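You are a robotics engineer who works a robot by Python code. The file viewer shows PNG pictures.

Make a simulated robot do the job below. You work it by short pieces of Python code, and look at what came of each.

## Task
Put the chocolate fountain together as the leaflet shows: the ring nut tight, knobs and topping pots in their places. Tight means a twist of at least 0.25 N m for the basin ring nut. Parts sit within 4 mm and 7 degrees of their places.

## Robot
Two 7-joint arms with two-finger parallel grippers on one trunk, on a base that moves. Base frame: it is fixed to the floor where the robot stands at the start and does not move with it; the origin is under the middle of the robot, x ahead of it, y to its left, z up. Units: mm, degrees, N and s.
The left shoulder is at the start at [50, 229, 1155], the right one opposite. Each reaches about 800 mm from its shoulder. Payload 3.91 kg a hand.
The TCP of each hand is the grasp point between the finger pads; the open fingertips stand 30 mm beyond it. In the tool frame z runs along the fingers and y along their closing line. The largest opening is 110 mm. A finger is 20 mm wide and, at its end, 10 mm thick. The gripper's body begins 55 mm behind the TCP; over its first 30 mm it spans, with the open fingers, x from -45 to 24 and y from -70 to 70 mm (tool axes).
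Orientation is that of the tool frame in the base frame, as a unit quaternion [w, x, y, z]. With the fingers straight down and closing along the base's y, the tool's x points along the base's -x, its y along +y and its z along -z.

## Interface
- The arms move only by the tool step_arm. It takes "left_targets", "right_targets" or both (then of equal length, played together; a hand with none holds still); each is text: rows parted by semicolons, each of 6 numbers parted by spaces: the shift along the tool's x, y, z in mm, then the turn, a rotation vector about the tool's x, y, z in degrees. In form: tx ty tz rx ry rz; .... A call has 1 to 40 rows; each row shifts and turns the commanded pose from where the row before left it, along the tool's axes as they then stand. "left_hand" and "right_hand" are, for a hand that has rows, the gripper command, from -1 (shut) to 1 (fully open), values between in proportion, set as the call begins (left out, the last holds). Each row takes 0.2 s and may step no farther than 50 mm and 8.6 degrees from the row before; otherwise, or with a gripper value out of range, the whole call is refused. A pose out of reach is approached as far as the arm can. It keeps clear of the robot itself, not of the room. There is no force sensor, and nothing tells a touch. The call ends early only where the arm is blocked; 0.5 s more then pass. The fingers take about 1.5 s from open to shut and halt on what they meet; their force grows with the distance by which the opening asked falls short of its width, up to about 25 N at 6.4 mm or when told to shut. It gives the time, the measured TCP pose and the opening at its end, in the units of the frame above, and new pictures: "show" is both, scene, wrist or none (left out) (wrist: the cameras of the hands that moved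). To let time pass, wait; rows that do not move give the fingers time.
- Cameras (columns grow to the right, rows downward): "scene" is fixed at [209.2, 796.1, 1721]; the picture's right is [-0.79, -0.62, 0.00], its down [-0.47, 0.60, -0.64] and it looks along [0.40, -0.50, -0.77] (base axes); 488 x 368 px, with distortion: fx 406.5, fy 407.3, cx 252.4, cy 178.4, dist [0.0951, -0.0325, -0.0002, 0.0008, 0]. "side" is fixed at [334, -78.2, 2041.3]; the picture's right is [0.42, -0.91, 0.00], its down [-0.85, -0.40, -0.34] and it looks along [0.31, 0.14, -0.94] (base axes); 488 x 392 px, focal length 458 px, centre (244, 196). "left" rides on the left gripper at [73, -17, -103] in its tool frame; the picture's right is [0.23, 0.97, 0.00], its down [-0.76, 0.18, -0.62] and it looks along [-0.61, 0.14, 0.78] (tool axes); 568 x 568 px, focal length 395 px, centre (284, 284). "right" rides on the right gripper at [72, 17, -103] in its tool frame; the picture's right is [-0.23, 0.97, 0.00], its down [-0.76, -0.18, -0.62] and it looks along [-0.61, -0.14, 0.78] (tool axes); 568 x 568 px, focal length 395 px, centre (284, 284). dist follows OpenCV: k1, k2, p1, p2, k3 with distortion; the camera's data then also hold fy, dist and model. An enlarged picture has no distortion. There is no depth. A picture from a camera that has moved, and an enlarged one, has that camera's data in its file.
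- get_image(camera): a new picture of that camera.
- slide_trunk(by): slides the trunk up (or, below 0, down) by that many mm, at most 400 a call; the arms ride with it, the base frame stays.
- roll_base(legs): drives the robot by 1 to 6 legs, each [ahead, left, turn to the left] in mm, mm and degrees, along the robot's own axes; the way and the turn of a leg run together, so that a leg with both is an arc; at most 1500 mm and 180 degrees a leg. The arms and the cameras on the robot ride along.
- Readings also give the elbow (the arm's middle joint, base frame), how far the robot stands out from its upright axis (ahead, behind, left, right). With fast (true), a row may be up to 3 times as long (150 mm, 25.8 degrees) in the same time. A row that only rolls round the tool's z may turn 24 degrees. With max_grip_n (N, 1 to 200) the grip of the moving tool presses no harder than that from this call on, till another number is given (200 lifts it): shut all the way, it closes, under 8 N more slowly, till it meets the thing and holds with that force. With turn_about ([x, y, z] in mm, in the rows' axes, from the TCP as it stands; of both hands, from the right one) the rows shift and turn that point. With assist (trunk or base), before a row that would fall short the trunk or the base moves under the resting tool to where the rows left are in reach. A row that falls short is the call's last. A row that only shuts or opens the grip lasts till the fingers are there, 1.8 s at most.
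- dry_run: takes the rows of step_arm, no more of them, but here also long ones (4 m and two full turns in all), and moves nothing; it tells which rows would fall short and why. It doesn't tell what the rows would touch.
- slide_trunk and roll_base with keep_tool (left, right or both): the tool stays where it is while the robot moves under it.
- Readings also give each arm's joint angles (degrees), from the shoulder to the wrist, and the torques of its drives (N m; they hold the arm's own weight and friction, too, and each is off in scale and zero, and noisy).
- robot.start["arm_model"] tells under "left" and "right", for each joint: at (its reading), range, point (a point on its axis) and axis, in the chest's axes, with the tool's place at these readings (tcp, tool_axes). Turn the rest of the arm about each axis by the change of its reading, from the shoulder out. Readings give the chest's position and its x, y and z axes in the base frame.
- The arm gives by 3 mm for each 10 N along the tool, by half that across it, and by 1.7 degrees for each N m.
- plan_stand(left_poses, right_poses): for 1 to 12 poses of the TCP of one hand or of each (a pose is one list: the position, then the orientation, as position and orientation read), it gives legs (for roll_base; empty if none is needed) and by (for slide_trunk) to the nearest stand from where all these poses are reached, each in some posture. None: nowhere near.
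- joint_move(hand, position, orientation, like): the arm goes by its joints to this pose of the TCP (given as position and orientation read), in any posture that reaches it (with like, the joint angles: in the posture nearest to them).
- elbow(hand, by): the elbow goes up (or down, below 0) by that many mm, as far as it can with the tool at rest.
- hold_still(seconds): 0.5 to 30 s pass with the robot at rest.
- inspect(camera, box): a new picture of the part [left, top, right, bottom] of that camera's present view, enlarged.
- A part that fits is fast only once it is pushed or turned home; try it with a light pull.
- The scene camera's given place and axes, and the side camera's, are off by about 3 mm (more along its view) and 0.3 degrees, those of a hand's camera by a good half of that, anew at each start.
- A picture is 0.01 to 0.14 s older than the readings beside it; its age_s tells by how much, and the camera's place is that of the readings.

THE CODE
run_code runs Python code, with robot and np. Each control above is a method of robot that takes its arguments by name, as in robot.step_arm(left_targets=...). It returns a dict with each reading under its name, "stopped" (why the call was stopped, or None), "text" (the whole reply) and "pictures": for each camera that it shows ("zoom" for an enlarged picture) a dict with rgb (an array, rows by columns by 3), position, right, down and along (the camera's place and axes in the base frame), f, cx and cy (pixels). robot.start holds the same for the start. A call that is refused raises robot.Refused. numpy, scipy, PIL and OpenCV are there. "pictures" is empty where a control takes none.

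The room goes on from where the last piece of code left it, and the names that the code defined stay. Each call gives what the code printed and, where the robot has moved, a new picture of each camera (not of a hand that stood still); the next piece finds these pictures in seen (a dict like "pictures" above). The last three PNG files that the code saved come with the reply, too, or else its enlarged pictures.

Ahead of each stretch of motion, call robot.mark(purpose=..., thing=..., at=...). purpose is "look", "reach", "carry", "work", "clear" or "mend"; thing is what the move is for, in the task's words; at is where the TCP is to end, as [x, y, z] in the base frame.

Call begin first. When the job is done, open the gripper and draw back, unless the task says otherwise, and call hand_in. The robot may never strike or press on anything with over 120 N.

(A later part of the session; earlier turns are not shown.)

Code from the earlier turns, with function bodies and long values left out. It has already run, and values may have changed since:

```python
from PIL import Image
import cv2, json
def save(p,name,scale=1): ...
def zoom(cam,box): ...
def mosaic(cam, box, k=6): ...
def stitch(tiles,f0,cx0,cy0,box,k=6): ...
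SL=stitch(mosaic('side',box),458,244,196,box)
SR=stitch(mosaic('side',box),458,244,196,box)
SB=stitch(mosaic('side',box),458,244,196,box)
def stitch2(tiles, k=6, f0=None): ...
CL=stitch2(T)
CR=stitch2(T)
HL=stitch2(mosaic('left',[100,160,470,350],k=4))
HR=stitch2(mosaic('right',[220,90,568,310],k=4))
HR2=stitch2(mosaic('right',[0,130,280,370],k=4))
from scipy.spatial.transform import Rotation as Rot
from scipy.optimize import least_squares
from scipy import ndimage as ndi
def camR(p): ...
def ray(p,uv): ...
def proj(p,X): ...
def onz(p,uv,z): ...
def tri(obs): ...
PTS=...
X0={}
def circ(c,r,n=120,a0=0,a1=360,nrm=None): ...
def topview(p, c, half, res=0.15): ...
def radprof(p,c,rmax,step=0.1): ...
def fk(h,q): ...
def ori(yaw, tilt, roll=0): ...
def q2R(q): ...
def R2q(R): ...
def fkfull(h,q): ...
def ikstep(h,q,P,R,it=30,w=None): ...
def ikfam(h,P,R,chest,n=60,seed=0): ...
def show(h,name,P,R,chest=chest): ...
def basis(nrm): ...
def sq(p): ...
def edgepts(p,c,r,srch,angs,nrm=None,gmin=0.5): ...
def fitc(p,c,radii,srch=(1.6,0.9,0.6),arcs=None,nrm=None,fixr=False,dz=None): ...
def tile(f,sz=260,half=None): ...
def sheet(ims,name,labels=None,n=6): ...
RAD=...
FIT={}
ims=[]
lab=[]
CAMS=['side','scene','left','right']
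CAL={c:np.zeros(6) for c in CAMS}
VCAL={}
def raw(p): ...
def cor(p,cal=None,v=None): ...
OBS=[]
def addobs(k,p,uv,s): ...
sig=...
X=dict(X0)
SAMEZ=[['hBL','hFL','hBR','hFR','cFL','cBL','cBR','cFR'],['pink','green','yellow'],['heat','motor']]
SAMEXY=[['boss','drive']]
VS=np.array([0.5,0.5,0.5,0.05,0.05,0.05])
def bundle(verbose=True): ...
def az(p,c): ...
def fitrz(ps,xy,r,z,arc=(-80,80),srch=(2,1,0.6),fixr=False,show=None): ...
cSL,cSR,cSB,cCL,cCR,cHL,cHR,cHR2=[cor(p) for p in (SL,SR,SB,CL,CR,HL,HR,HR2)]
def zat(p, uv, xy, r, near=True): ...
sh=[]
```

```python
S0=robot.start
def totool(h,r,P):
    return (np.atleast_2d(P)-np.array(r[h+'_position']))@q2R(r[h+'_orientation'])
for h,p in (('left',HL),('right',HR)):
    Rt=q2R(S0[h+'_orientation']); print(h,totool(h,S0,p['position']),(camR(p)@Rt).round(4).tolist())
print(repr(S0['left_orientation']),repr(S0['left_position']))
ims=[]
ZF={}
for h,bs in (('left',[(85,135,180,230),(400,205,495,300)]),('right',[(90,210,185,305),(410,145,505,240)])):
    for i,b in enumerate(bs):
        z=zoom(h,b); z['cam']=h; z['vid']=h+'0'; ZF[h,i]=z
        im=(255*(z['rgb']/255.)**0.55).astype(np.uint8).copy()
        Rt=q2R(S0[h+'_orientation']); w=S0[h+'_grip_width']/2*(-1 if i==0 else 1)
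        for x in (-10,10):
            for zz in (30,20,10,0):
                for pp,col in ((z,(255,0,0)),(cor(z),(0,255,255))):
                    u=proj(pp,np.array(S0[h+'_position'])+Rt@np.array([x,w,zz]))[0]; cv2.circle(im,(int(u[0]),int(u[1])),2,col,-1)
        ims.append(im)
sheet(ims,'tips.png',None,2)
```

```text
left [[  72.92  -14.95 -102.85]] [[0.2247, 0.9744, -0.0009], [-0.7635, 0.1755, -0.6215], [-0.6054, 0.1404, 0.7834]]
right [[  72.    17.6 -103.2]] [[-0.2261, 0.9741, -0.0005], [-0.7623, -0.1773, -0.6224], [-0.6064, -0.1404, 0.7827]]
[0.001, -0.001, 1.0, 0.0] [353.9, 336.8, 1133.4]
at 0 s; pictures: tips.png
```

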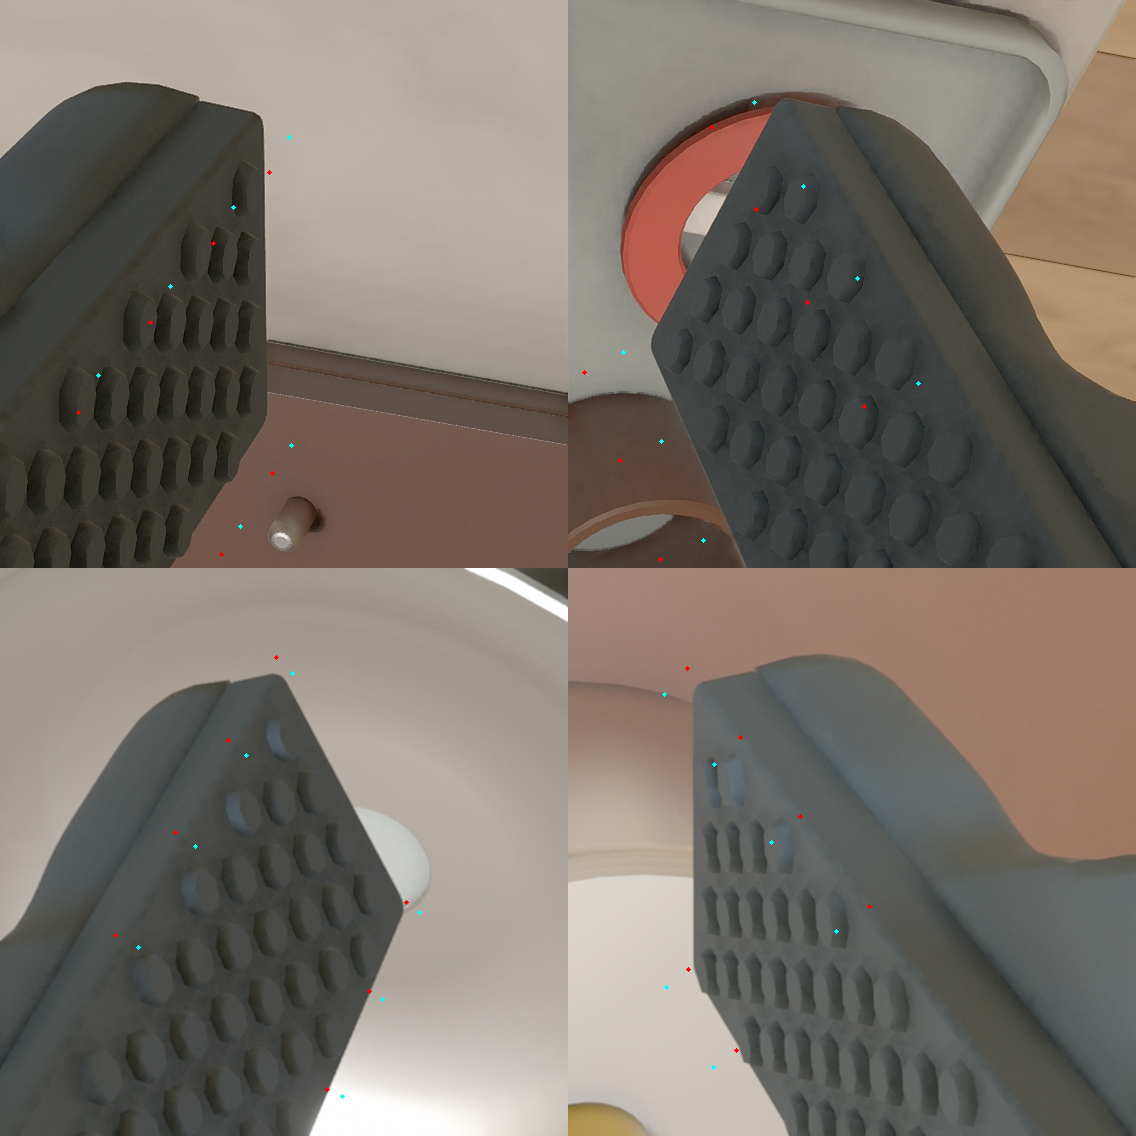

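```python
TIPS={'left':[(0,(263,113),1),(0,(267,426),-1),(1,(215,97),1),(1,(82,344),-1)],'right':[(0,(283,104),1),(0,(405,342),-1),(1,(126,115),1),(1,(126,407),-1)]}
RN={'left':np.array([[0.2261,0.9741,0],[-0.7626,0.177,-0.6222],[-0.6061,0.1407,0.7829]]),'right':np.array([[-0.2261,0.9741,0],[-0.7626,-0.177,-0.6222],[-0.6061,-0.1407,0.7829]])}
for h in RN:
    U,_,Vt=np.linalg.svd(RN[h]); RN[h]=U@Vt
CT={}
for h in TIPS:
    Rc=Rot.from_rotvec(np.radians(CAL[h][3:])).as_matrix().T@RN[h]
    def res(x):
        o=[]
        for i,uv,sx in TIPS[h]:
            z=ZF[h,i]; P=np.array([sx*x[3],(2*i-1)*55,30]); c=Rc@(P-x[:3])
            o+=[c[0]-c[2]*(uv[0]-z['cx'])/z['f'],c[1]-c[2]*(uv[1]-z['cy'])/z['f']]
        return o
    so=least_squares(res,[72,0,-103,10]); print(h,so.x,so.fun); CT[h]=so.x[:3]
    p=cor(HL if h=='left' else HR); Rt=camR(p).T@Rc
    print(' tcp by camera',p['position']-Rt@so.x[:3],'reading',S0[h+'_position'])
    i=1; z=ZF[h,i]
    pts={'left':[(836-568,106),(880-568,112),(920-568,140),(1060-568,360),(1135-568,402)],'right':[(757-568,667-568),(830-568,655-568),(890-568,680-568),(1035-568,852-568),(1135-568,858-568)]}[h]
    for uv in pts:
        d=Rc.T@np.array([(uv[0]-z['cx'])/z['f'],(uv[1]-z['cy'])/z['f'],1]); print('   ',so.x[:3]+d*(10-so.x[0])/d[0])
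    if h=='left':
        for uv in [(1610,460),(1655,512)]:
            z=HL; d=Rc.T@np.array([(uv[0]-z['cx'])/z['f'],(uv[1]-z['cy'])/z['f'],1]); print('   ',so.x[:3]+d*(10-so.x[0])/d[0])
    else:
        for uv in [(1165,412),(1390,630),(1335,825),(1390,808)]:
            z=HR; d=Rc.T@np.array([(uv[0]-z['cx'])/z['f'],(uv[1]-z['cy'])/z['f'],1]); print('   ',so.x[:3]+d*(10-so.x[0])/d[0])
```

```text
left [ 67.68 -15.97 -98.3    9.69] [ 0.01  0.07 -0.01 -0.1   0.03 -0.07 -0.03  0.09]
 tcp by camera [ 351.09  336.37 1136.85] reading [353.9, 336.8, 1133.4]
    [10.   58.2  29.51]
    [10.   61.36 30.02]
    [10.   63.04 27.29]
    [10.   62.49  4.16]
    [10.   65.66  1.38]
    [10.   68.    0.65]
    [10.   68.78 -5.61]
right [  72.2    17.55 -102.08    9.64] [-0.15 -0.01  0.12 -0.11  0.01  0.08  0.02  0.04]
 tcp by camera [ 414.32    2.42 1215.66] reading [416.5, 1.5, 1212.4]
    [10.   58.43 29.73]
    [10.   62.32 29.27]
    [10.  64.  24.6]
    [10.   63.44  3.35]
    [10.   67.04  1.  ]
    [10.   68.58  0.59]
    [ 10.    68.73 -27.27]
    [ 10.    58.68 -41.59]
    [ 10.    61.54 -41.03]
at 0 s; pictures: none, as the robot has not moved
```

```python
NOM={'left':np.array([72.9,-16.6,-103.]),'right':np.array([72.1,17.0,-103.1])}
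PRI_MU=np.zeros((4,6)); PRI=np.array([[2,2,6,.2,.2,.2]]*2+[[.5,.5,.7,.15,.15,.15]]*2)
def setmu():
    for h in ('left','right'): PRI_MU[CAMS.index(h),:3]=RN[h]@(CT[h]-NOM[h])
setmu(); print(PRI_MU)
VS=np.array([0.7,0.7,0.7,0.06,0.06,0.06])
def bundle(verbose=True):
    ks=sorted({o['k'] for o in OBS}); vs=sorted({o['vid'] for o in OBS if o['cam'] in('left','right')})
    ki={k:i for i,k in enumerate(ks)}; vi={v:i for i,v in enumerate(vs)}
    K=np.array([ki[o['k']] for o in OBS]); C=np.array([CAMS.index(o['cam']) for o in OBS]); V=np.array([vi.get(o['vid'],len(vs)) for o in OBS])
    pos=np.array([o['pos'] for o in OBS]);R=np.array([o['R'] for o in OBS]);N=np.array([o['n'] for o in OBS]);S=np.array([o['s'] for o in OBS])
    Xp=np.array([X[k] for k in ks])
    def un(x): return x[:24].reshape(4,6),x[24:24+6*len(vs)].reshape(-1,6),x[24+6*len(vs):].reshape(-1,3)
    def err(x):
        c,v,P=un(x); d=c[C]+np.r_[v,np.zeros((1,6))][V]
        y=np.einsum('nij,nj->ni',R,P[K]-pos)-d[:,:3]
        y=Rot.from_rotvec(-np.radians(d[:,3:])).apply(y)
        return y[:,:2]-N*y[:,2:]
    def res(x):
        c,v,P=un(x); e=err(x)/S[:,None]; e=e/np.sqrt(np.sqrt(1+(e/2.5)**2))
        r=[e.ravel(),((c-PRI_MU)/PRI).ravel(),(v/VS).ravel(),((P-Xp)/300).ravel()]
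        for g in SAMEZ:
            z=P[[ki[k] for k in g if k in ki],2]; r.append((z-z.mean())/0.05)
        for g in SAMEXY:
            z=P[[ki[k] for k in g if k in ki],:2]; r.append((z-z.mean(0)).ravel()/0.05)
        return np.concatenate(r)
    x0=np.r_[np.concatenate([CAL[c] for c in CAMS]),np.concatenate([VCAL.get(v,np.zeros(6)) for v in vs]),Xp.ravel()]
    so=least_squares(res,x0,x_scale='jac'); c,v,P=un(so.x)
    cov=np.linalg.inv(so.jac.T@so.jac); sd=un(np.sqrt(np.diag(cov)))
    for i,n in enumerate(CAMS): CAL[n]=c[i]
    for i,n in enumerate(vs): VCAL[n]=v[i]
    for i,k in enumerate(ks): X[k]=P[i]
    e=err(so.x)
    print('chi2 %.0f of %d'%(2*so.cost,2*len(OBS)-3*len(ks)))
    for i,n in enumerate(CAMS): print(n,c[i],'+-',sd[0][i])
    for i,n in enumerate(vs): print(n,v[i],'res',np.linalg.norm(e[V==i],axis=1).round(2))
    if verbose:
        for i,k in enumerate(ks): print(k,P[i],'+-',sd[2][i],'res',np.linalg.norm(e[K==i],axis=1))
bundle()
cSL,cSR,cSB,cCL,cCR,cHL,cHR,cHR2=[cor(p) for p in (SL,SR,SB,CL,CR,HL,HR,HR2)]
print('floor',fitrz([cSL,cCL],X['spL'],24.3,827.5))
# basin
f=fitc(cSR,np.r_[X['basinhole'][:2],872],[120],srch=(6,3,1.5)); print('basin rim',f['c'],f['r'])
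for z in (866,870,874,878):
    print(z,[ (lambda f:(f['c'][:2],f['r'],round(f['mad'],2)))(fitc(p,np.r_[X['basinhole'][:2],z],[121],srch=(5,2.5,1.2,.6))) for p in (cSR,cCR,cHR2)])
```

```text
[[ 0.    0.    0.    0.    0.    0.  ]
 [ 0.    0.    0.    0.    0.    0.  ]
 [-0.57  1.16  6.93  0.    0.    0.  ]
 [ 0.51 -0.81  0.66  0.    0.    0.  ]]
chi2 41 of 63
side [-0.05  0.09  6.42  0.14 -0.08 -0.01] +- [1.49 1.32 2.79 0.06 0.08 0.08]
scene [-3.16  2.84 -4.08 -0.    0.06 -0.08] +- [1.32 1.15 2.6  0.05 0.06 0.07]
left [-0.93  1.15  6.66 -0.1  -0.03 -0.1 ] +- [0.48 0.48 0.63 0.09 0.1  0.09]
right [ 0.62 -0.86  0.5  -0.08  0.01  0.01] +- [0.49 0.48 0.63 0.1  0.11 0.09]
left0 [-0.71 -0.02 -0.27 -0.02 -0.   -0.02] res [0.06 0.03 0.07 0.11 0.21 0.06 0.1  0.39]
right0 [ 0.21 -0.08 -0.16 -0.01  0.    0.  ] res [0.05 0.02 0.04 0.27 0.09 0.13 0.18 0.46 0.82]
augertip [ 904.44  450.43 1016.48] +- [2.11 1.48 1.37] res [0.19 0.19]
basinhole [ 632.08 -253.28  826.16] +- [1.65 2.05 2.1 ] res [0.27 0.27]
black [ 843.79 -354.46  839.43] +- [2.46 2.57 2.32] res [0.02 0.02]
blue [674.87 356.51 832.01] +- [1.43 1.12 1.76] res [0.11 0.06 0.11]
boss [639.72 112.78 943.52] +- [1.3  0.99 1.42] res [0.11 0.11 0.04]
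cBL [752.67 314.08 838.58] +- [1.71 1.17 1.71] res [0.33 0.4 ]
cBR [765.54 -80.72 838.58] +- [1.85 1.52 1.71] res [0.17 0.13 0.18]
cFL [513.82 306.71 838.58] +- [1.04 0.98 1.71] res [0.91 0.79 0.39]
cFR [526.54 -87.68 838.58] +- [1.18 1.41 1.71] res [0.43 0.46]
crown [809.18 395.6  864.69] +- [2.02 1.41 2.11] res [0.04 0.04]
drive [639.72 112.78 965.22] +- [1.3  0.99 1.37] res [0.03 0.22 0.13]
gasket [495.96 553.03 832.95] +- [1.06 1.44 1.81] res [0.07 0.07]
green [583.61 470.79 868.75] +- [1.18 1.27 1.62] res [0.04 0.03 0.06]
hBL [694.56 276.46 838.59] +- [1.49 1.04 1.71] res [0.04 0.06]
hBR [704.74 -46.74 838.57] +- [1.62 1.37 1.71] res [0.01 0.05 0.05]
hFL [604.74 273.58 838.59] +- [1.23 0.97 1.71] res [0.03 0.07 0.06]
hFR [614.9  -49.66 838.58] +- [1.35 1.32 1.71] res [0.09 0.07 0.02]
heat [540.91 207.55 850.13] +- [1.1  0.95 1.69] res [0.55 0.46 0.1  0.27]
motor [547.06  12.08 850.13] +- [1.17 1.17 1.69] res [0.38 0.49 0.09]
nut [498.32 477.75 836.78] +- [1.03 1.26 1.77] res [0.06 0.26 0.21]
pink [913.82 526.02 868.75] +- [2.21 1.64 1.62] res [0.04 0.03]
red [ 791.95 -353.9   837.12] +- [2.27 2.53 2.18] res [0.65 0.71 0.82]
spL [496.45 400.85 878.  ] +- [0.97 1.06 1.59] res [0.05 0.04 0.07]
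spM [569.05 553.41 860.02] +- [1.2  1.47 1.7 ] res [0.02 0.02]
spS [709.52 434.91 845.9 ] +- [1.54 1.28 1.71] res [0.01 0.01]
tierL [ 850.55 -226.4   867.09] +- [2.22 1.96 1.79] res [0.02 0.02]
tierM [811.66 526.1  861.72] +- [1.9  1.57 1.74] res [0.1 0.1]
tierS [671.55 533.41 858.22] +- [1.48 1.49 1.76] res [0.31 0.29]
tube [ 905.9   375.91 1019.18] +- [2.09 1.35 1.33] res [0.25 0.24]
white [ 898.6  -354.45  868.72] +- [2.48 2.4  1.81] res [0. 0.]
yellow [576.25 385.56 868.76] +- [1.15 1.08 1.62] res [0.03 0.05 0.03]
floor (np.float64(24.33), np.float64(823.87), 0.05)
basin rim [ 631.33 -252.7   872.  ] [121.34]
866 [(array([ 632.85, -253.6 ]), array([121.96]), np.float64(0.05)), (array([ 632.96, -255.2 ]), array([122.24]), np.float64(0.05)), (array([ 633.36, -254.18]), array([122.27]), np.float64(0.06))]
870 [(array([ 631.84, -252.99]), array([121.54]), np.float64(0.05)), (array([ 630.98, -250.27]), array([121.67]), np.float64(0.06)), (array([ 630.79, -251.73]), array([121.18]), np.float64(0.06))]
874 [(array([ 630.82, -252.39]), array([121.12]), np.float64(0.05)), (array([ 630.41, -247.32]), array([119.15]), np.float64(0.16)), (array([ 628.21, -249.28]), array([120.09]), np.float64(0.07))]
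878 [(array([ 629.81, -251.79]), array([120.7]), np.float64(0.05)), (array([ 630.76, -244.49]), array([119.92]), np.float64(0.15)), (array([ 629.13, -249.19]), array([119.63]), np.float64(0.13))]
at 0 s; pictures: none, as the robot has not moved
```

```python
from scipy.spatial.transform import Slerp
ZT=823.9; ZP=838.6
X['basin']=np.array([632.6,-253.6,867.0]); X['auger']=X['augertip'].copy()
# outlines (r,z above own foot)
def dome(R,H): return [(R,0),(R-0.25*(R-26),0.42*(H-12)),(R-0.6*(R-26),0.8*(H-12)),(26,H-12),(26,H),(20.5,H)]
SH={'pot':[(26,0),(26,45),(23,45)],'spL':[(24.5,0),(24.5,54),(20.5,54)],'spM':[(24.5,0),(24.5,36),(20.5,36)],'spS':[(24.5,0),(24.5,22),(20.5,22)],
'tierL':dome(85,43),'tierM':dome(67,38),'tierS':dome(51,34.3),'blue':[(19,0),(19,8),(5,8)],'gasket':[(28,0),(28,3),(16,3)],'nut':[(28.5,0),(28.5,13),(16,13)],
'tube':[(20,0),(20,195),(17,195)],'auger':[(15.5,0),(15.5,165),(9,165),(9,178),(5,178),(5,193)],'crown':[(24.5,0),(24.5,28),(30,41),(26,41)],'knob':[(13,0),(13,16),(1,16)],
'basin':[(20,3),(40,3),(80,12),(110,28),(122,43)],'housing':[(77.5,0),(70,62),(66,65),(16,65),(16,106),(4,106),(4,127)],'pin':[(3,0),(3,12)]}
for k in ('pink','green','yellow','white'): SH[k]=SH['pot']
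for k in ('black','red'): SH[k]=SH['knob']
for k in ('heat','motor'): SH[k]=SH['pin']
def surf(k,step=4):
    o=[]; pr=np.array(SH[k],float)
    for a,b in zip(pr[:-1],pr[1:]):
        for s in np.linspace(0,1,max(2,int(np.linalg.norm(b-a)/step)+2)):
            r,z=a+s*(b-a); o.append(circ([0,0,z],r,max(8,int(2*np.pi*r/step))))
    return np.concatenate(o)
SURF={k:surf(k) for k in SH}
POS={k:np.r_[X[k][:2],ZT] for k in SH if k in X}
POS['gasket'][2]=X['gasket'][2]-3; POS['housing']=np.r_[X['boss'][:2],ZP]
for k in ('heat','motor'): POS[k][2]=ZP
u,v=np.meshgrid(np.linspace(0,1,60),np.linspace(0,1,40))
def quad(a,b,c,d): 
    a,b,c,d=[np.array(x,float) for x in (a,b,c,d)]; uu,vv=u.reshape(-1,1),v.reshape(-1,1)
    return a*(1-uu)*(1-vv)+b*uu*(1-vv)+c*uu*vv+d*(1-uu)*vv
STAT={'leaflet':quad([845,325,822],[862,-95,822],[1013,-88,1087],[999,332,1087]),'plate':quad(X['cFL'],X['cFR'],X['cBR'],X['cBL'])}
def sdbox(P,lo,hi):
    q=np.abs(P-(np.array(lo)+hi)/2)-(np.array(hi)-lo)/2
    return np.linalg.norm(np.maximum(q,0),axis=1)+np.minimum(q.max(1),0)
def gboxes(w):
    B={}
    for s,n in ((1,'+'),(-1,'-')):
        for nm,x,t,z0,z1 in (('tip',10,10,2,30),('fing',10.5,14.5,-40,2),('mount',13,18,-55,-38)):
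            y=sorted([s*w/2,s*(w/2+t)]); B[nm+n]=([-x,y[0],z0],[x,y[1],z1])
    yb=max(57,w/2+15)
    B['rail']=([-24,-yb,-72],[24,yb,-55]); B['house']=([-26,-57,-118],[26,57,-70]); B['motor']=([-46,-42,-120],[-20,42,-55])
    return B
def gdist(h,L,w,fingers=True):
    D={k:sdbox(L,*b).min() for k,b in gboxes(w).items() if fingers or k[:3] not in('tip','fin')}
    D['cam']=np.linalg.norm(L-[80,-18 if h=='left' else 18,-110],axis=1).min()-28
    D['wrist']=np.linalg.norm(L-np.c_[0*L[:,:2],np.clip(L[:,2],-190,-160)],axis=1).min()-58
    k=min(D,key=D.get); return D[k],k
def clear(h,poses,w,held=None,skip=(),top=4,pr=True):
    """poses: list of (P,R); held=(name, foot in tool frame)"""
    out={}
    W={k:SURF[k]+POS[k] for k in POS if not(held and k==held[0])}; W.update(STAT)
    for i,(P,R) in enumerate(poses):
        for k,S in W.items():
            if np.linalg.norm(S[::20]-P,axis=1).min()>330: continue
            d,part=gdist(h,(S-P)@R,w,fingers=k not in skip)
            if d<out.get(k,(1e9,))[0]: out[k]=(d,part,i)
            if held and k not in skip:
                F=P+R@held[1]; pr_=np.array(SH[held[0]],float); rr=np.linalg.norm(S[:,:2]-F[:2],axis=1)-pr_[:,0].max(); zz=np.maximum(F[2]-S[:,2],S[:,2]-F[2]-pr_[:,1].max())
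                d=(np.hypot(np.maximum(rr,0),np.maximum(zz,0))+np.minimum(np.maximum(rr,zz),0)).min()
                if d<out.get(k,(1e9,))[0]: out[k]=(d,'held',i)
        zs=min((P+R@np.array([x,y,z]))[2] for b in gboxes(w).values() for x in (b[0][0],b[1][0]) for y in (b[0][1],b[1][1]) for z in (b[0][2],b[1][2]))-ZT
        if zs<out.get('tray',(1e9,))[0]: out['tray']=(zs,'',i)
    s=sorted(out.items(),key=lambda a:a[1][0])[:top]
    if pr: print('  clear',h,'; '.join('%s %.1f %s@%d'%(k,*v) for k,v in s))
    return s
def grip(G,yaw,tilt,gz,gx=0,roll=0):
    R=ori(yaw,tilt,roll); return np.array(G,float)-R@np.array([gx,0,gz]),R
def up(pose,dz,back=0): 
    P,R=pose; return P+[0,0,dz]-back*R[:,2],R
chest=np.array([170,140,1075.])
def reach(h,pose,ch=None):
    ch=chest if ch is None else ch
    return np.linalg.norm(pose[0]-190*pose[1][:,2]-ch-[50,229 if h=='left' else -229,0]).round()
for nm,h,g,w in (('white','right',grip(X['white']-[0,0,11],-10,52,14),70),('yellow','left',grip(X['yellow']-[0,0,10],-20,35,12),70),('green','left',grip(X['green']-[0,0,10],-20,35,12),70),('green','left',grip(X['green']-[0,0,10],-35,35,12),70),
   ('pink','left',grip(X['pink']-[0,0,10],-5,48,15),66),('pink','left',grip(X['pink']-[0,0,10],5,48,15),66),('black','right',grip(X['black']-[0,0,5],-20,38,22,-4),44),('red','right',grip(X['red']-[0,0,5],-20,25,24,-2),44)):
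    print(nm,reach(h,g)); clear(h,[g],w,skip=(nm,))
g=up(grip(X['yellow']-[0,0,10],-20,35,12),80)
show('left','yellow hover',g[0],g[1],chest)
g=grip(X['hFR']+[0,0,26],-25,35,12); show('left','FR',g[0],g[1],chest)
```

```text
white 579.0
  clear right tray 16.1 @0; tierL 25.8 tip-@0; red 25.9 motor@0; black 28.8 motor@0
yellow 259.0
  clear left green 7.2 fing-@0; spL 9.4 motor@0; tray 14.4 @0; plate 30.4 tip+@0
green 296.0
  clear left spM 10.8 fing-@0; yellow 12.0 tip+@0; tray 14.4 @0; tierS 23.3 tip-@0
green 321.0
  clear left yellow 12.1 tip+@0; tray 14.4 @0; spM 18.4 fing-@0; tierS 20.5 tip-@0
pink 574.0
  clear left tierM 9.5 motor@0; auger 13.2 fing+@0; tray 17.4 @0; pink 35.4 mount-@0
pink 566.0
  clear left tierM 9.5 motor@0; auger 11.4 rail@0; tray 17.4 @0; pink 35.4 mount+@0
black 555.0
  clear right tray 0.5 @0; white 9.9 tip-@0; tierL 12.8 tip-@0; red 18.9 fing+@0
red 544.0
  clear right tray -0.6 @0; basin 18.2 motor@0; black 23.1 tip-@0; tierL 23.4 tip-@0
== left yellow hover d=255 16
   [  26.   37.   -1.  138.   54. -113. -160.] elbow [347. 557. 863.]
   [  54.   76.  -44.  138.   70.  -76. -141.] elbow [ 302.  666. 1034.]
   [  96.   80.  -89.  138.   73.  -67. -137.] elbow [ 295.  670. 1083.]
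   [ 149.   72. -147.  138.   75.  -53. -133.] elbow [ 288.  661. 1155.]
   [ -13.  147.   -1.  138.   70.  -12. -110.] elbow [ 296.  538. 1324.]
   [  26.   35.   -0.  138. -127.  115.   19.] elbow [350. 547. 856.]
   [ -65.  101.   71.  138. -106.   63.   44.] elbow [ 293.  670. 1101.]
   [ 143.   75. -140.  138. -105.   56.   46.] elbow [ 289.  665. 1141.]
   [ -32.  107.   34.  138. -105.   53.   47.] elbow [ 288.  662. 1154.]
== left FR d=472 15
   [  40.  -23.  -53.   86.    1.  -98. -145.] elbow [410. 233. 870.]
   [  71.  -10.  -81.   86.   38.  -87. -114.] elbow [507. 296. 980.]
   [ 122.  -23. -127.   86.   85.  -40.  -87.] elbow [ 463.  233. 1213.]
   [  52.  -16.  -63.   86. -164.   96.   48.] elbow [455. 265. 901.]
at 0 s; pictures: none, as the robot has not moved
```

```python
gY=grip(X['yellow']-[0,0,9],-25,18,12); print(reach('left',gY)); clear('left',[gY],70,skip=('yellow',))
gY=grip(X['yellow']-[0,0,9],-35,18,12); print(reach('left',gY)); clear('left',[gY],70,skip=('yellow',))
hY=up(gY,75,10)
q0=np.array(S0['left_joint angles'])
for like in ([130,55,-125,125,-100,70,45],[140,45,-135,125,-100,70,45],[110,65,-100,125,-100,70,45]):
    q,e=ikstep('left',like,hY[0]-chest,hY[1],it=80); print(q.round(0),e,fk('left',q)[2][3]+chest)
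    for s in np.linspace(0,1,9):
        p,R,pts=fk('left',q0+s*(q-q0)); print('   ',(p+[0,0,1155]).round(0),R[:,2],(pts[3]+[0,0,1155]).round(0))
```

```text
304.0
  clear left green 8.4 fing-@0; tray 15.6 @0; plate 30.9 tip+@0; spL 31.4 motor@0
310.0
  clear left green 11.8 fing-@0; tray 15.6 @0; spL 31.1 fing+@0; plate 32.6 tip+@0
[ 131.   68. -124.  126.  -81.   69.   19.] 0.003387692485668767 [ 326.28  650.17 1153.53]
    [ 354.  338. 1133.] [ 0.  0. -1.] [  96.  492. 1315.]
    [ 422.  417. 1146.] [ 0.5   0.12 -0.86] [  52.  511. 1285.]
    [ 469.  461. 1180.] [ 0.83  0.17 -0.53] [  29.  526. 1244.]
    [ 497.  444. 1218.] [ 0.99  0.04 -0.15] [  30.  535. 1202.]
    [ 502.  366. 1243.] [ 0.95 -0.29  0.12] [  50.  539. 1170.]
    [ 474.  258. 1232.] [ 0.72 -0.68  0.13] [  82.  538. 1156.]
    [ 427.  176. 1172.] [ 0.4  -0.9  -0.17] [ 117.  532. 1163.]
    [ 395.  170. 1085.] [ 0.21 -0.73 -0.65] [ 145.  523. 1191.]
    [ 401.  249. 1036.] [ 0.25 -0.18 -0.95] [ 156.  510. 1234.]
[ 140.   65. -135.  126.  -79.   64.   18.] 0.00676367050108523 [ 322.71  644.08 1176.48]
    [ 354.  338. 1133.] [ 0.  0. -1.] [  96.  492. 1315.]
    [ 418.  420. 1142.] [ 0.48  0.12 -0.87] [  50.  512. 1282.]
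    [ 465.  465. 1170.] [ 0.81  0.17 -0.55] [  28.  527. 1238.]
    [ 498.  447. 1204.] [ 0.98  0.05 -0.19] [  32.  536. 1195.]
    [ 508.  365. 1231.] [ 0.96 -0.27  0.09] [  56.  539. 1165.]
    [ 483.  251. 1226.] [ 0.73 -0.67  0.13] [  92.  537. 1156.]
    [ 433.  165. 1171.] [ 0.41 -0.9  -0.16] [ 128.  529. 1171.]
    [ 398.  160. 1085.] [ 0.21 -0.74 -0.64] [ 151.  518. 1207.]
    [ 401.  249. 1036.] [ 0.25 -0.18 -0.95] [ 153.  504. 1256.]
[ 111.   71. -100.  126.  -85.   77.   20.] 0.002177344486596272 [ 333.3   655.62 1114.12]
    [ 354.  338. 1133.] [ 0.  0. -1.] [  96.  492. 1315.]
    [ 429.  409. 1150.] [ 0.52  0.12 -0.85] [  57.  510. 1287.]
    [ 478.  447. 1194.] [ 0.86  0.15 -0.49] [  36.  524. 1251.]
    [ 500.  429. 1240.] [ 0.99 -0.01 -0.1 ] [  32.  534. 1212.]
    [ 493.  356. 1262.] [ 0.93 -0.35  0.15] [  46.  539. 1179.]
    [ 460.  260. 1240.] [ 0.68 -0.72  0.12] [  72.  539. 1158.]
    [ 415.  189. 1171.] [ 0.38 -0.9  -0.2 ] [ 105.  535. 1153.]
    [ 390.  185. 1084.] [ 0.2  -0.71 -0.67] [ 138.  527. 1166.]
    [ 401.  249. 1036.] [ 0.25 -0.18 -0.95] [ 163.  516. 1194.]
at 0 s; pictures: none, as the robot has not moved
```

```python
def rd(r,hs=('left','right')):
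    for h in hs:
        print(h,r[h+'_position'],r[h+'_orientation'],'w',r[h+'_grip_width'],'q',r[h+'_joint angles'],'elb',r[h+'_elbow'],'tq',r[h+'_joint torques'])
    print('t',r['time_s'],'stopped',r['stopped'],'chest',r['chest position'],'base',r['robot x, y, heading'],'out',r['stands out'])
off=np.array([170,140,-80.])
robot.mark(purpose='reach',thing='yellow topping pot',at=hY[0].round(0).tolist())
r=robot.joint_move(hand='left',position=(hY[0]-off).tolist(),orientation=R2q(hY[1]),like=[135,65,-128,126,-80,66,19])
print(r['text']); print(hY[0]-off,R2q(hY[1]))
r=robot.slide_trunk(by=-80); rd(r); LAST=r
A=stitch2(mosaic('scene',[330,220,488,368],k=5)); save(A,'legs.png'); LG=A
```

```text
time_s: 5.5
left_position: [399.9, 249.9, 1037.9]
left_orientation: [0.048, 0.942, -0.298, 0.149]
left_grip_width: 110.0
left_joint angles: [131.4, 68.1, -123.7, 125.7, -80.9, 69.0, 18.9]
left_joint torques: [6.7, -3.72, 5.26, -2.4, -0.11, -0.32, -0.06]
left_elbow: [154.9, 509.4, 1232.2]
right_position: [416.5, 1.4, 1212.5]
right_orientation: [0.0, 0.0, 1.0, 0.0]
right_grip_width: 110.3
right_joint angles: [110.5, 8.2, -70.2, 77.8, -73.1, 115.4, -103.0]
right_joint torques: [12.71, 2.25, 5.7, -1.23, 0.0, -0.13, 0.2]
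right_elbow: [338.9, -252.0, 1269.1]
trunk travel left (down, up): [-375.0, 128.0]
robot x, y, heading: [-0.2, -1.6, 0.1]
stands out: [463.0, 295.0, 579.0, 322.0]
chest position: [0.4, 0.8, 1154.5]
chest axes: [[1.0, 0.0, 0.0], [0.0, 1.0, 0.0001], [0.0, -0.0001, 1.0]]
[ 400.68  249.46 1035.68] [0.047040750879945886, 0.9419751124819709, -0.29700361211970966, 0.14919420099009906]
left [400.4, 250.9, 956.1] [0.048, 0.942, -0.296, 0.15] w 110.0 q [131.4, 68.0, -124.1, 125.7, -81.1, 68.6, 18.9] elb [156.2, 509.4, 1156.0] tq [6.81, -4.49, 4.84, -1.91, -0.17, -0.45, 0.01]
right [415.9, 2.9, 1132.9] [0.0, -0.001, 1.0, 0.0] w 110.3 q [110.5, 8.3, -70.4, 78.1, -73.0, 115.1, -102.9] elb [335.4, -255.0, 1190.5] tq [11.87, 3.01, 5.11, -1.09, -0.1, -0.23, 0.25]
t 7.0 stopped None chest [-0.2, 0.1, 1076.0] base [-0.2, -1.6, 0.1] out [463.0, 295.0, 579.0, 323.0]
at 7 s; pictures: scene, right, left, side, legs.png
```

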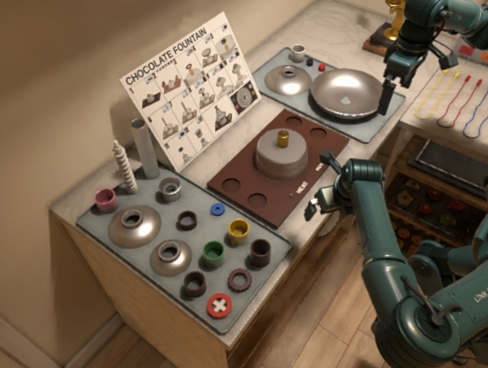

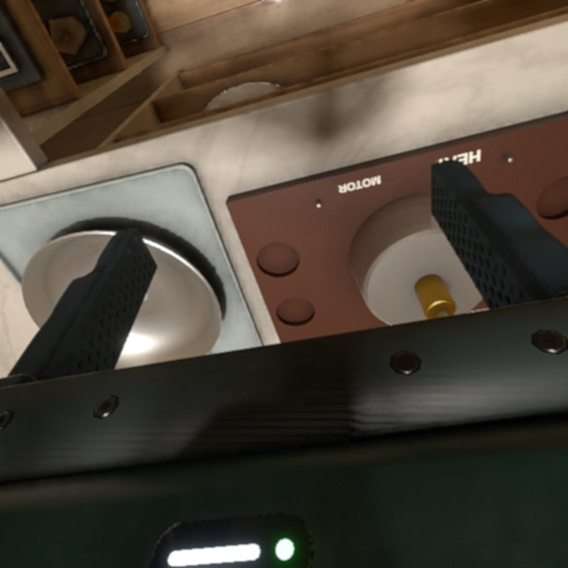

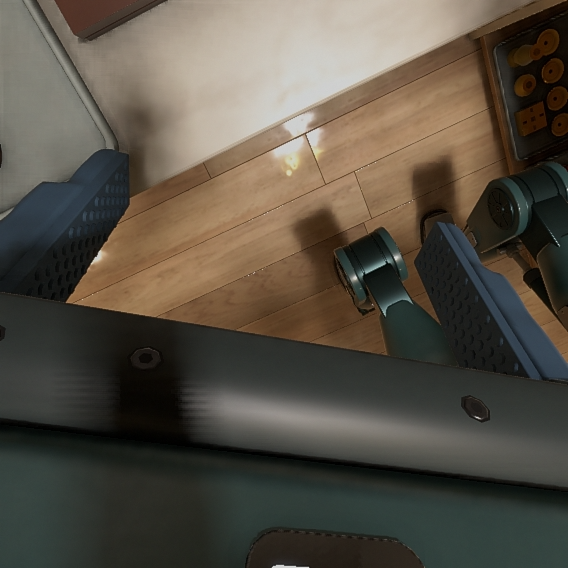

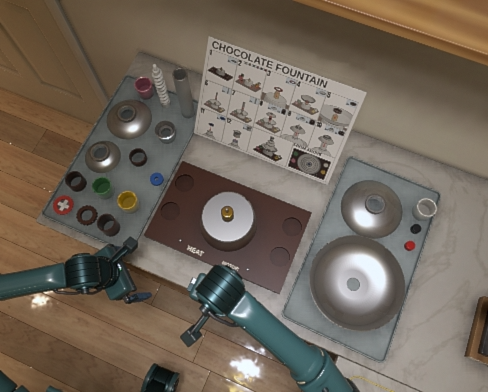

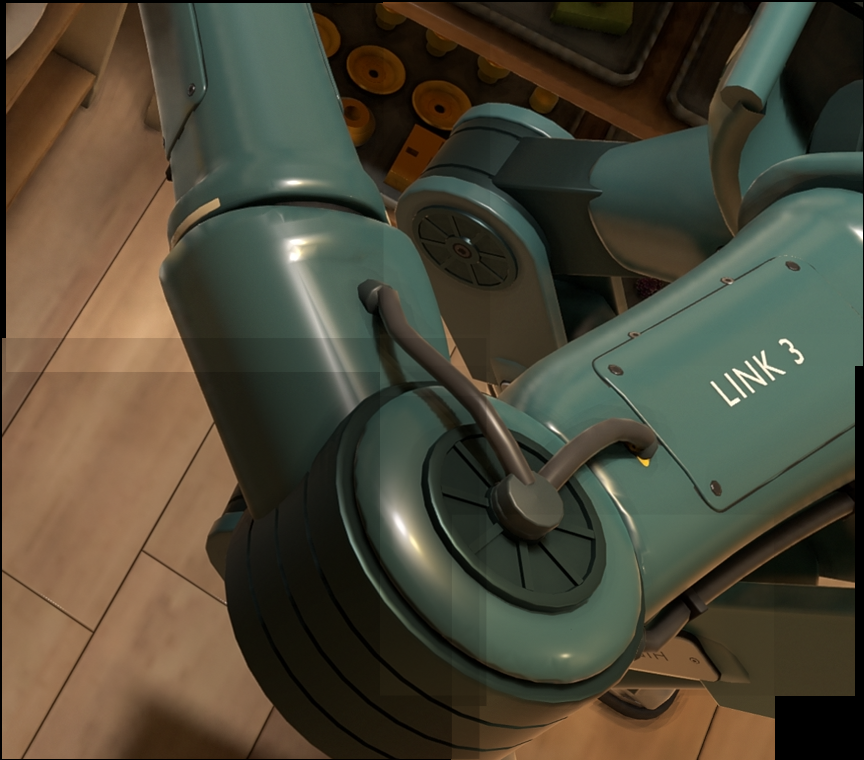

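```python
print(onz(seen['side'],(152,363),440),onz(seen['side'],(180,375),440))
r=robot.roll_base(legs=[[178,140,0]]); rd(r); LAST=r; print(r['chest axes'])
```

```text
[203.05 193.9  440.  ] [209.41  93.52 440.  ]
left [573.1, 395.9, 956.7] [0.048, 0.942, -0.296, 0.149] w 110.0 q [131.3, 68.1, -124.1, 125.8, -81.1, 68.5, 18.9] elb [329.0, 653.2, 1152.8] tq [7.54, -4.32, 4.91, -1.88, -0.18, -0.38, 0.02]
right [589.1, 147.1, 1132.4] [0.0, -0.001, 1.0, 0.0] w 110.3 q [110.4, 8.4, -70.5, 78.1, -73.1, 115.1, -102.9] elb [512.2, -110.8, 1190.0] tq [12.34, 2.74, 5.52, -0.89, -0.05, -0.22, 0.26]
t 9.1 stopped None chest [172.9, 145.2, 1076.2] base [174.1, 144.9, 0.2] out [463.0, 295.0, 579.0, 323.0]
[[1.0, 0.0018, 0.0003], [-0.0018, 1.0, 0.0002], [-0.0003, -0.0002, 1.0]]
at 9 s; pictures: scene, right, left, side
```

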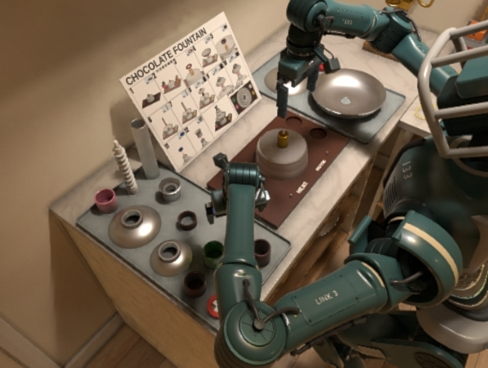

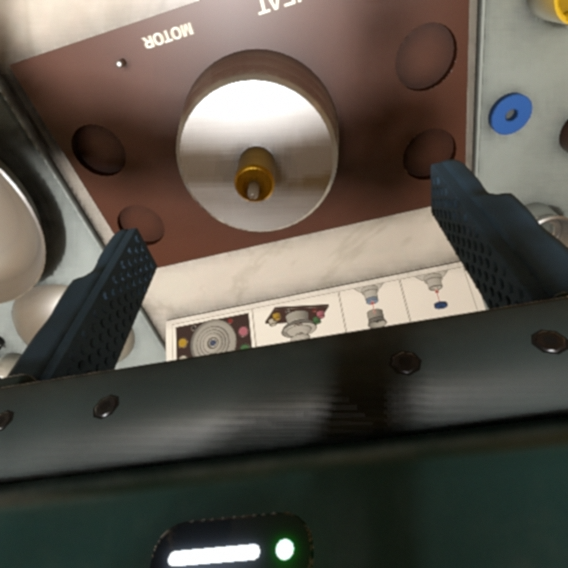

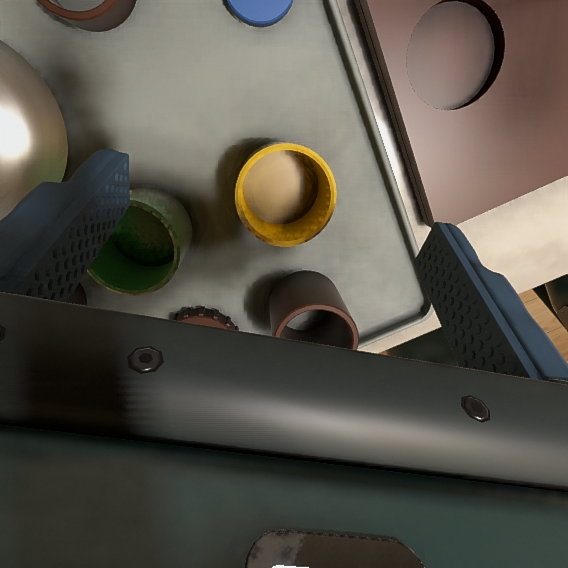

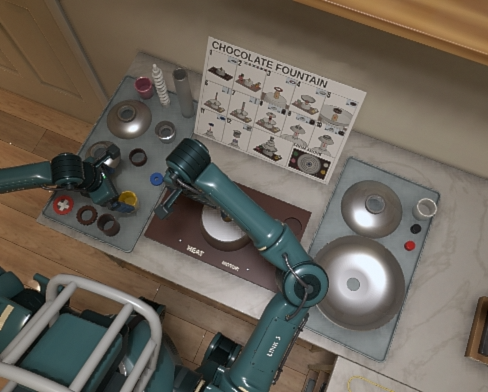

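```python
SIZE={'side':(488,392),'scene':(488,368),'left':(568,568),'right':(568,568)}
BASEP={}; NV={'n':0}
def newview(*cams):
    NV['n']+=1
    for c in cams:
        p=robot.get_image(camera=c)['pictures'][c]; p['cam']=c; p['vid']=c+(str(NV['n']) if c in('left','right') else '0'); BASEP[c]=p
def look(cam,c,rad):
    """enlarged, corrected picture around the point c"""
    b=BASEP[cam]; cb=cor(b); uv=proj(cb,c)[0]
    if 'dist' in b:
        n=(uv-[b['cx'],b['cy']])/b['f']; r2=n@n; uv=np.array([b['cx'],b['cy']])+b['f']*n*(1+b['dist'][0]*r2+b['dist'][1]*r2*r2)
    W,H=SIZE[cam]; dep=(np.array(c)-cb['position'])@cb['along']
    if dep<10 or not(0<uv[0]<W and 0<uv[1]<H): return None
    hh=min(max(H/12,1.15*rad*b['f']*np.linalg.norm(np.array(c)-cb['position'])/dep**2),H/2); hw=hh*W/H
    x0=np.clip(uv[0]-hw,0,W-2*hw); y0=np.clip(uv[1]-hh,0,H-2*hh)
    z=zoom(cam,[round(x0),round(y0),min(W,round(x0+2*hw)),min(H,round(y0+2*hh))]); z['cam']=cam; z['vid']=b['vid']
    return cor(z)
RAD.update({'pink':[22.9,25.95],'green':[22.9,25.95],'yellow':[22.9,25.95],'white':[22.9,25.95],'spS':[20.5,24.4],'spM':[20.5,24.4],'spL':[20.5,24.4],'blue':[5.5,18.95],'nut':[16.5],'tierM':[20.5,25.8],'tierS':[20.5,25.8],'tierL':[20.5,25.8],'housetop':[65.7]})
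for k in ('hBL','hFL','hBR','hFR'): RAD[k]=[26.7]
X['housetop']=np.r_[X['boss'][:2],903.5]
def meas(cam,ks,srch=(3,1.5,0.8,0.5),minin=0.3,add=True,ims=None,lab=None):
    out={}
    for k in ks:
        p=look(cam,X[k],max(RAD[k])+5)
        if p is None: continue
        f=fitc(p,X[k],RAD[k],srch=srch)
        ok=f['inl']>minin and np.abs(f['r']-RAD[k]).max()<0.7
        print('  ',cam,k,'d',(f['c']-X[k])[:2],'r',f['r'],'inl %.2f'%f['inl'],'' if ok else 'SKIP')
        if ims is not None: ims.append(tile(f,260)); lab.append(cam+' '+k)
        if ok:
            out[k]=f
            if add: addobs(k,p,f['uv'],sig.get(k,0.12)*(1 if f['inl']>0.6 else 2))
    return out
newview('left','right','side','scene')
ims=[];lab=[]
meas('left',['yellow','green','hFL','spL'],ims=ims,lab=lab)
meas('right',['hFR','hBR','hFL','hBL','blue','housetop'],ims=ims,lab=lab)
for p in (cSB,cCR,cHR):
    p=cor(p); f=fitc(p,X['housetop'],[65.7]); addobs('housetop',p,f['uv'],0.2); print(f['c'],f['r'],f['inl'])
SAMEXY[0]=['boss','drive','housetop']
sheet(ims,'m.png',lab,5)
bundle()
```

```text
left yellow d [-0.22  1.13] r [22.76 25.73] inl 0.98 
   left green d [-0.56  0.54] r [22.75 25.72] inl 0.76 
   left hFL d [-0.11  1.8 ] r [26.62] inl 0.88 
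   left spL d [-0.19  0.83] r [21.22 23.57] inl 0.42 SKIP
   right hFR d [ 0.78 -1.53] r [26.69] inl 0.97 
   right hBR d [ 0.97 -1.59] r [26.7] inl 0.78 
   right hFL d [ 0.75 -0.67] r [26.71] inl 1.00 
   right hBL d [ 0.92 -0.65] r [26.62] inl 0.84 
   right blue d [ 0.82 -0.81] r [ 5.53 18.89] inl 0.99 
   right housetop d [ 0.93 -0.75] r [66.05] inl 0.86 
[639.87 112.89 903.5 ] [65.87] 1.0
[639.99 112.66 903.5 ] [65.93] 0.9
[640.08 113.2  903.5 ] [66.08] 0.575
chi2 51 of 84
side [-0.21 -0.19  5.43  0.13 -0.08 -0.04] +- [1.37 1.19 2.   0.05 0.07 0.07]
scene [-3.03  3.45 -5.13  0.    0.04 -0.11] +- [1.   0.98 1.7  0.05 0.06 0.06]
left [-0.74  1.07  6.25 -0.09 -0.02 -0.06] +- [0.41 0.44 0.55 0.08 0.08 0.08]
right [ 0.57 -1.02  0.65 -0.04  0.09  0.01] +- [0.45 0.45 0.57 0.08 0.08 0.07]
left0 [-0.51 -0.14 -0.04 -0.01  0.01 -0.06] res [0.07 0.02 0.08 0.1  0.21 0.03 0.14 0.39]
left1 [ 0.16 -0.06 -0.64 -0.   -0.01  0.05] res [0.04 0.08 0.05]
right0 [-0.1   0.1  -0.23 -0.04 -0.03 -0.01] res [0.05 0.01 0.2  0.23 0.12 0.2  0.17 0.49 0.97 0.13]
right1 [ 0.21 -0.51  0.23  0.03  0.04  0.02] res [0.06 0.04 0.02 0.05 0.05 0.04]
augertip [ 904.65  451.23 1016.16] +- [1.18 0.87 1.01] res [0.21 0.2 ]
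basinhole [ 632.42 -253.52  825.54] +- [1.13 1.48 1.47] res [0.26 0.26]
black [ 844.47 -354.74  838.81] +- [1.66 1.88 1.75] res [0.02 0.02]
blue [674.91 357.03 831.38] +- [0.7  0.57 1.  ] res [0.16 0.04 0.1  0.05]
boss [639.88 113.14 943.04] +- [0.68 0.64 0.9 ] res [0.14 0.07 0.2 ]
cBL [752.81 314.63 838.01] +- [0.9  0.7  0.96] res [0.34 0.39]
cBR [765.91 -80.64 838.01] +- [1.07 1.06 0.96] res [0.18 0.12 0.17]
cFL [513.67 307.13 838.01] +- [0.59 0.58 0.96] res [0.91 0.76 0.39]
cFR [526.65 -87.76 838.01] +- [0.79 1.01 0.96] res [0.45 0.49]
crown [809.33 396.27 864.17] +- [1.26 0.9  1.64] res [0.04 0.04]
drive [639.88 113.14 964.77] +- [0.68 0.64 0.89] res [0.06 0.34 0.2 ]
gasket [495.65 553.71 832.41] +- [0.59 0.7  1.04] res [0.07 0.07]
green [583.42 471.41 868.27] +- [0.59 0.6  0.92] res [0.04 0.06 0.07 0.08]
hBL [694.66 276.95 838.02] +- [0.73 0.57 0.96] res [0.04 0.07 0.05]
hBR [705.01 -46.67 838.01] +- [0.9  0.94 0.96] res [0.02 0.08 0.05 0.04]
hFL [604.73 274.01 838.02] +- [0.6  0.52 0.95] res [0.04 0.09 0.03 0.05 0.02]
hFR [615.1  -49.65 838.01] +- [0.78 0.91 0.96] res [0.11 0.07 0.01 0.06]
heat [540.86 207.82 849.53] +- [0.62 0.6  1.03] res [0.52 0.46 0.14 0.23]
housetop [639.88 113.15 903.36] +- [0.68 0.64 0.89] res [0.04 0.06 0.06 0.13]
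motor [547.15  12.12 849.53] +- [0.73 0.83 1.03] res [0.36 0.49 0.12]
nut [498.05 478.35 836.27] +- [0.56 0.61 1.03] res [0.08 0.26 0.21]
pink [914.   526.89 868.26] +- [1.14 0.89 0.92] res [0.05 0.04]
red [ 792.59 -354.17  836.42] +- [1.57 1.84 1.62] res [0.66 0.79 0.97]
spL [496.23 401.37 877.53] +- [0.51 0.51 0.91] res [0.06 0.04 0.08]
spM [568.82 554.13 859.51] +- [0.63 0.71 0.98] res [0.02 0.02]
spS [709.53 435.57 845.36] +- [0.77 0.64 0.98] res [0.01 0.01]
tierL [ 851.15 -226.49  866.53] +- [1.33 1.37 1.1 ] res [0.01 0.01]
tierM [811.74 526.92 861.2 ] +- [1.01 0.83 1.08] res [0.1 0.1]
tierS [671.46 534.16 857.69] +- [0.79 0.76 1.09] res [0.31 0.29]
tube [ 906.16  376.63 1018.86] +- [1.15 0.81 0.95] res [0.27 0.26]
white [ 899.35 -354.7   868.15] +- [1.51 1.63 1.07] res [0.01 0.01]
yellow [576.13 386.11 868.27] +- [0.56 0.52 0.92] res [0.02 0.06 0.02 0.04]
at 9 s; pictures: m.png
```

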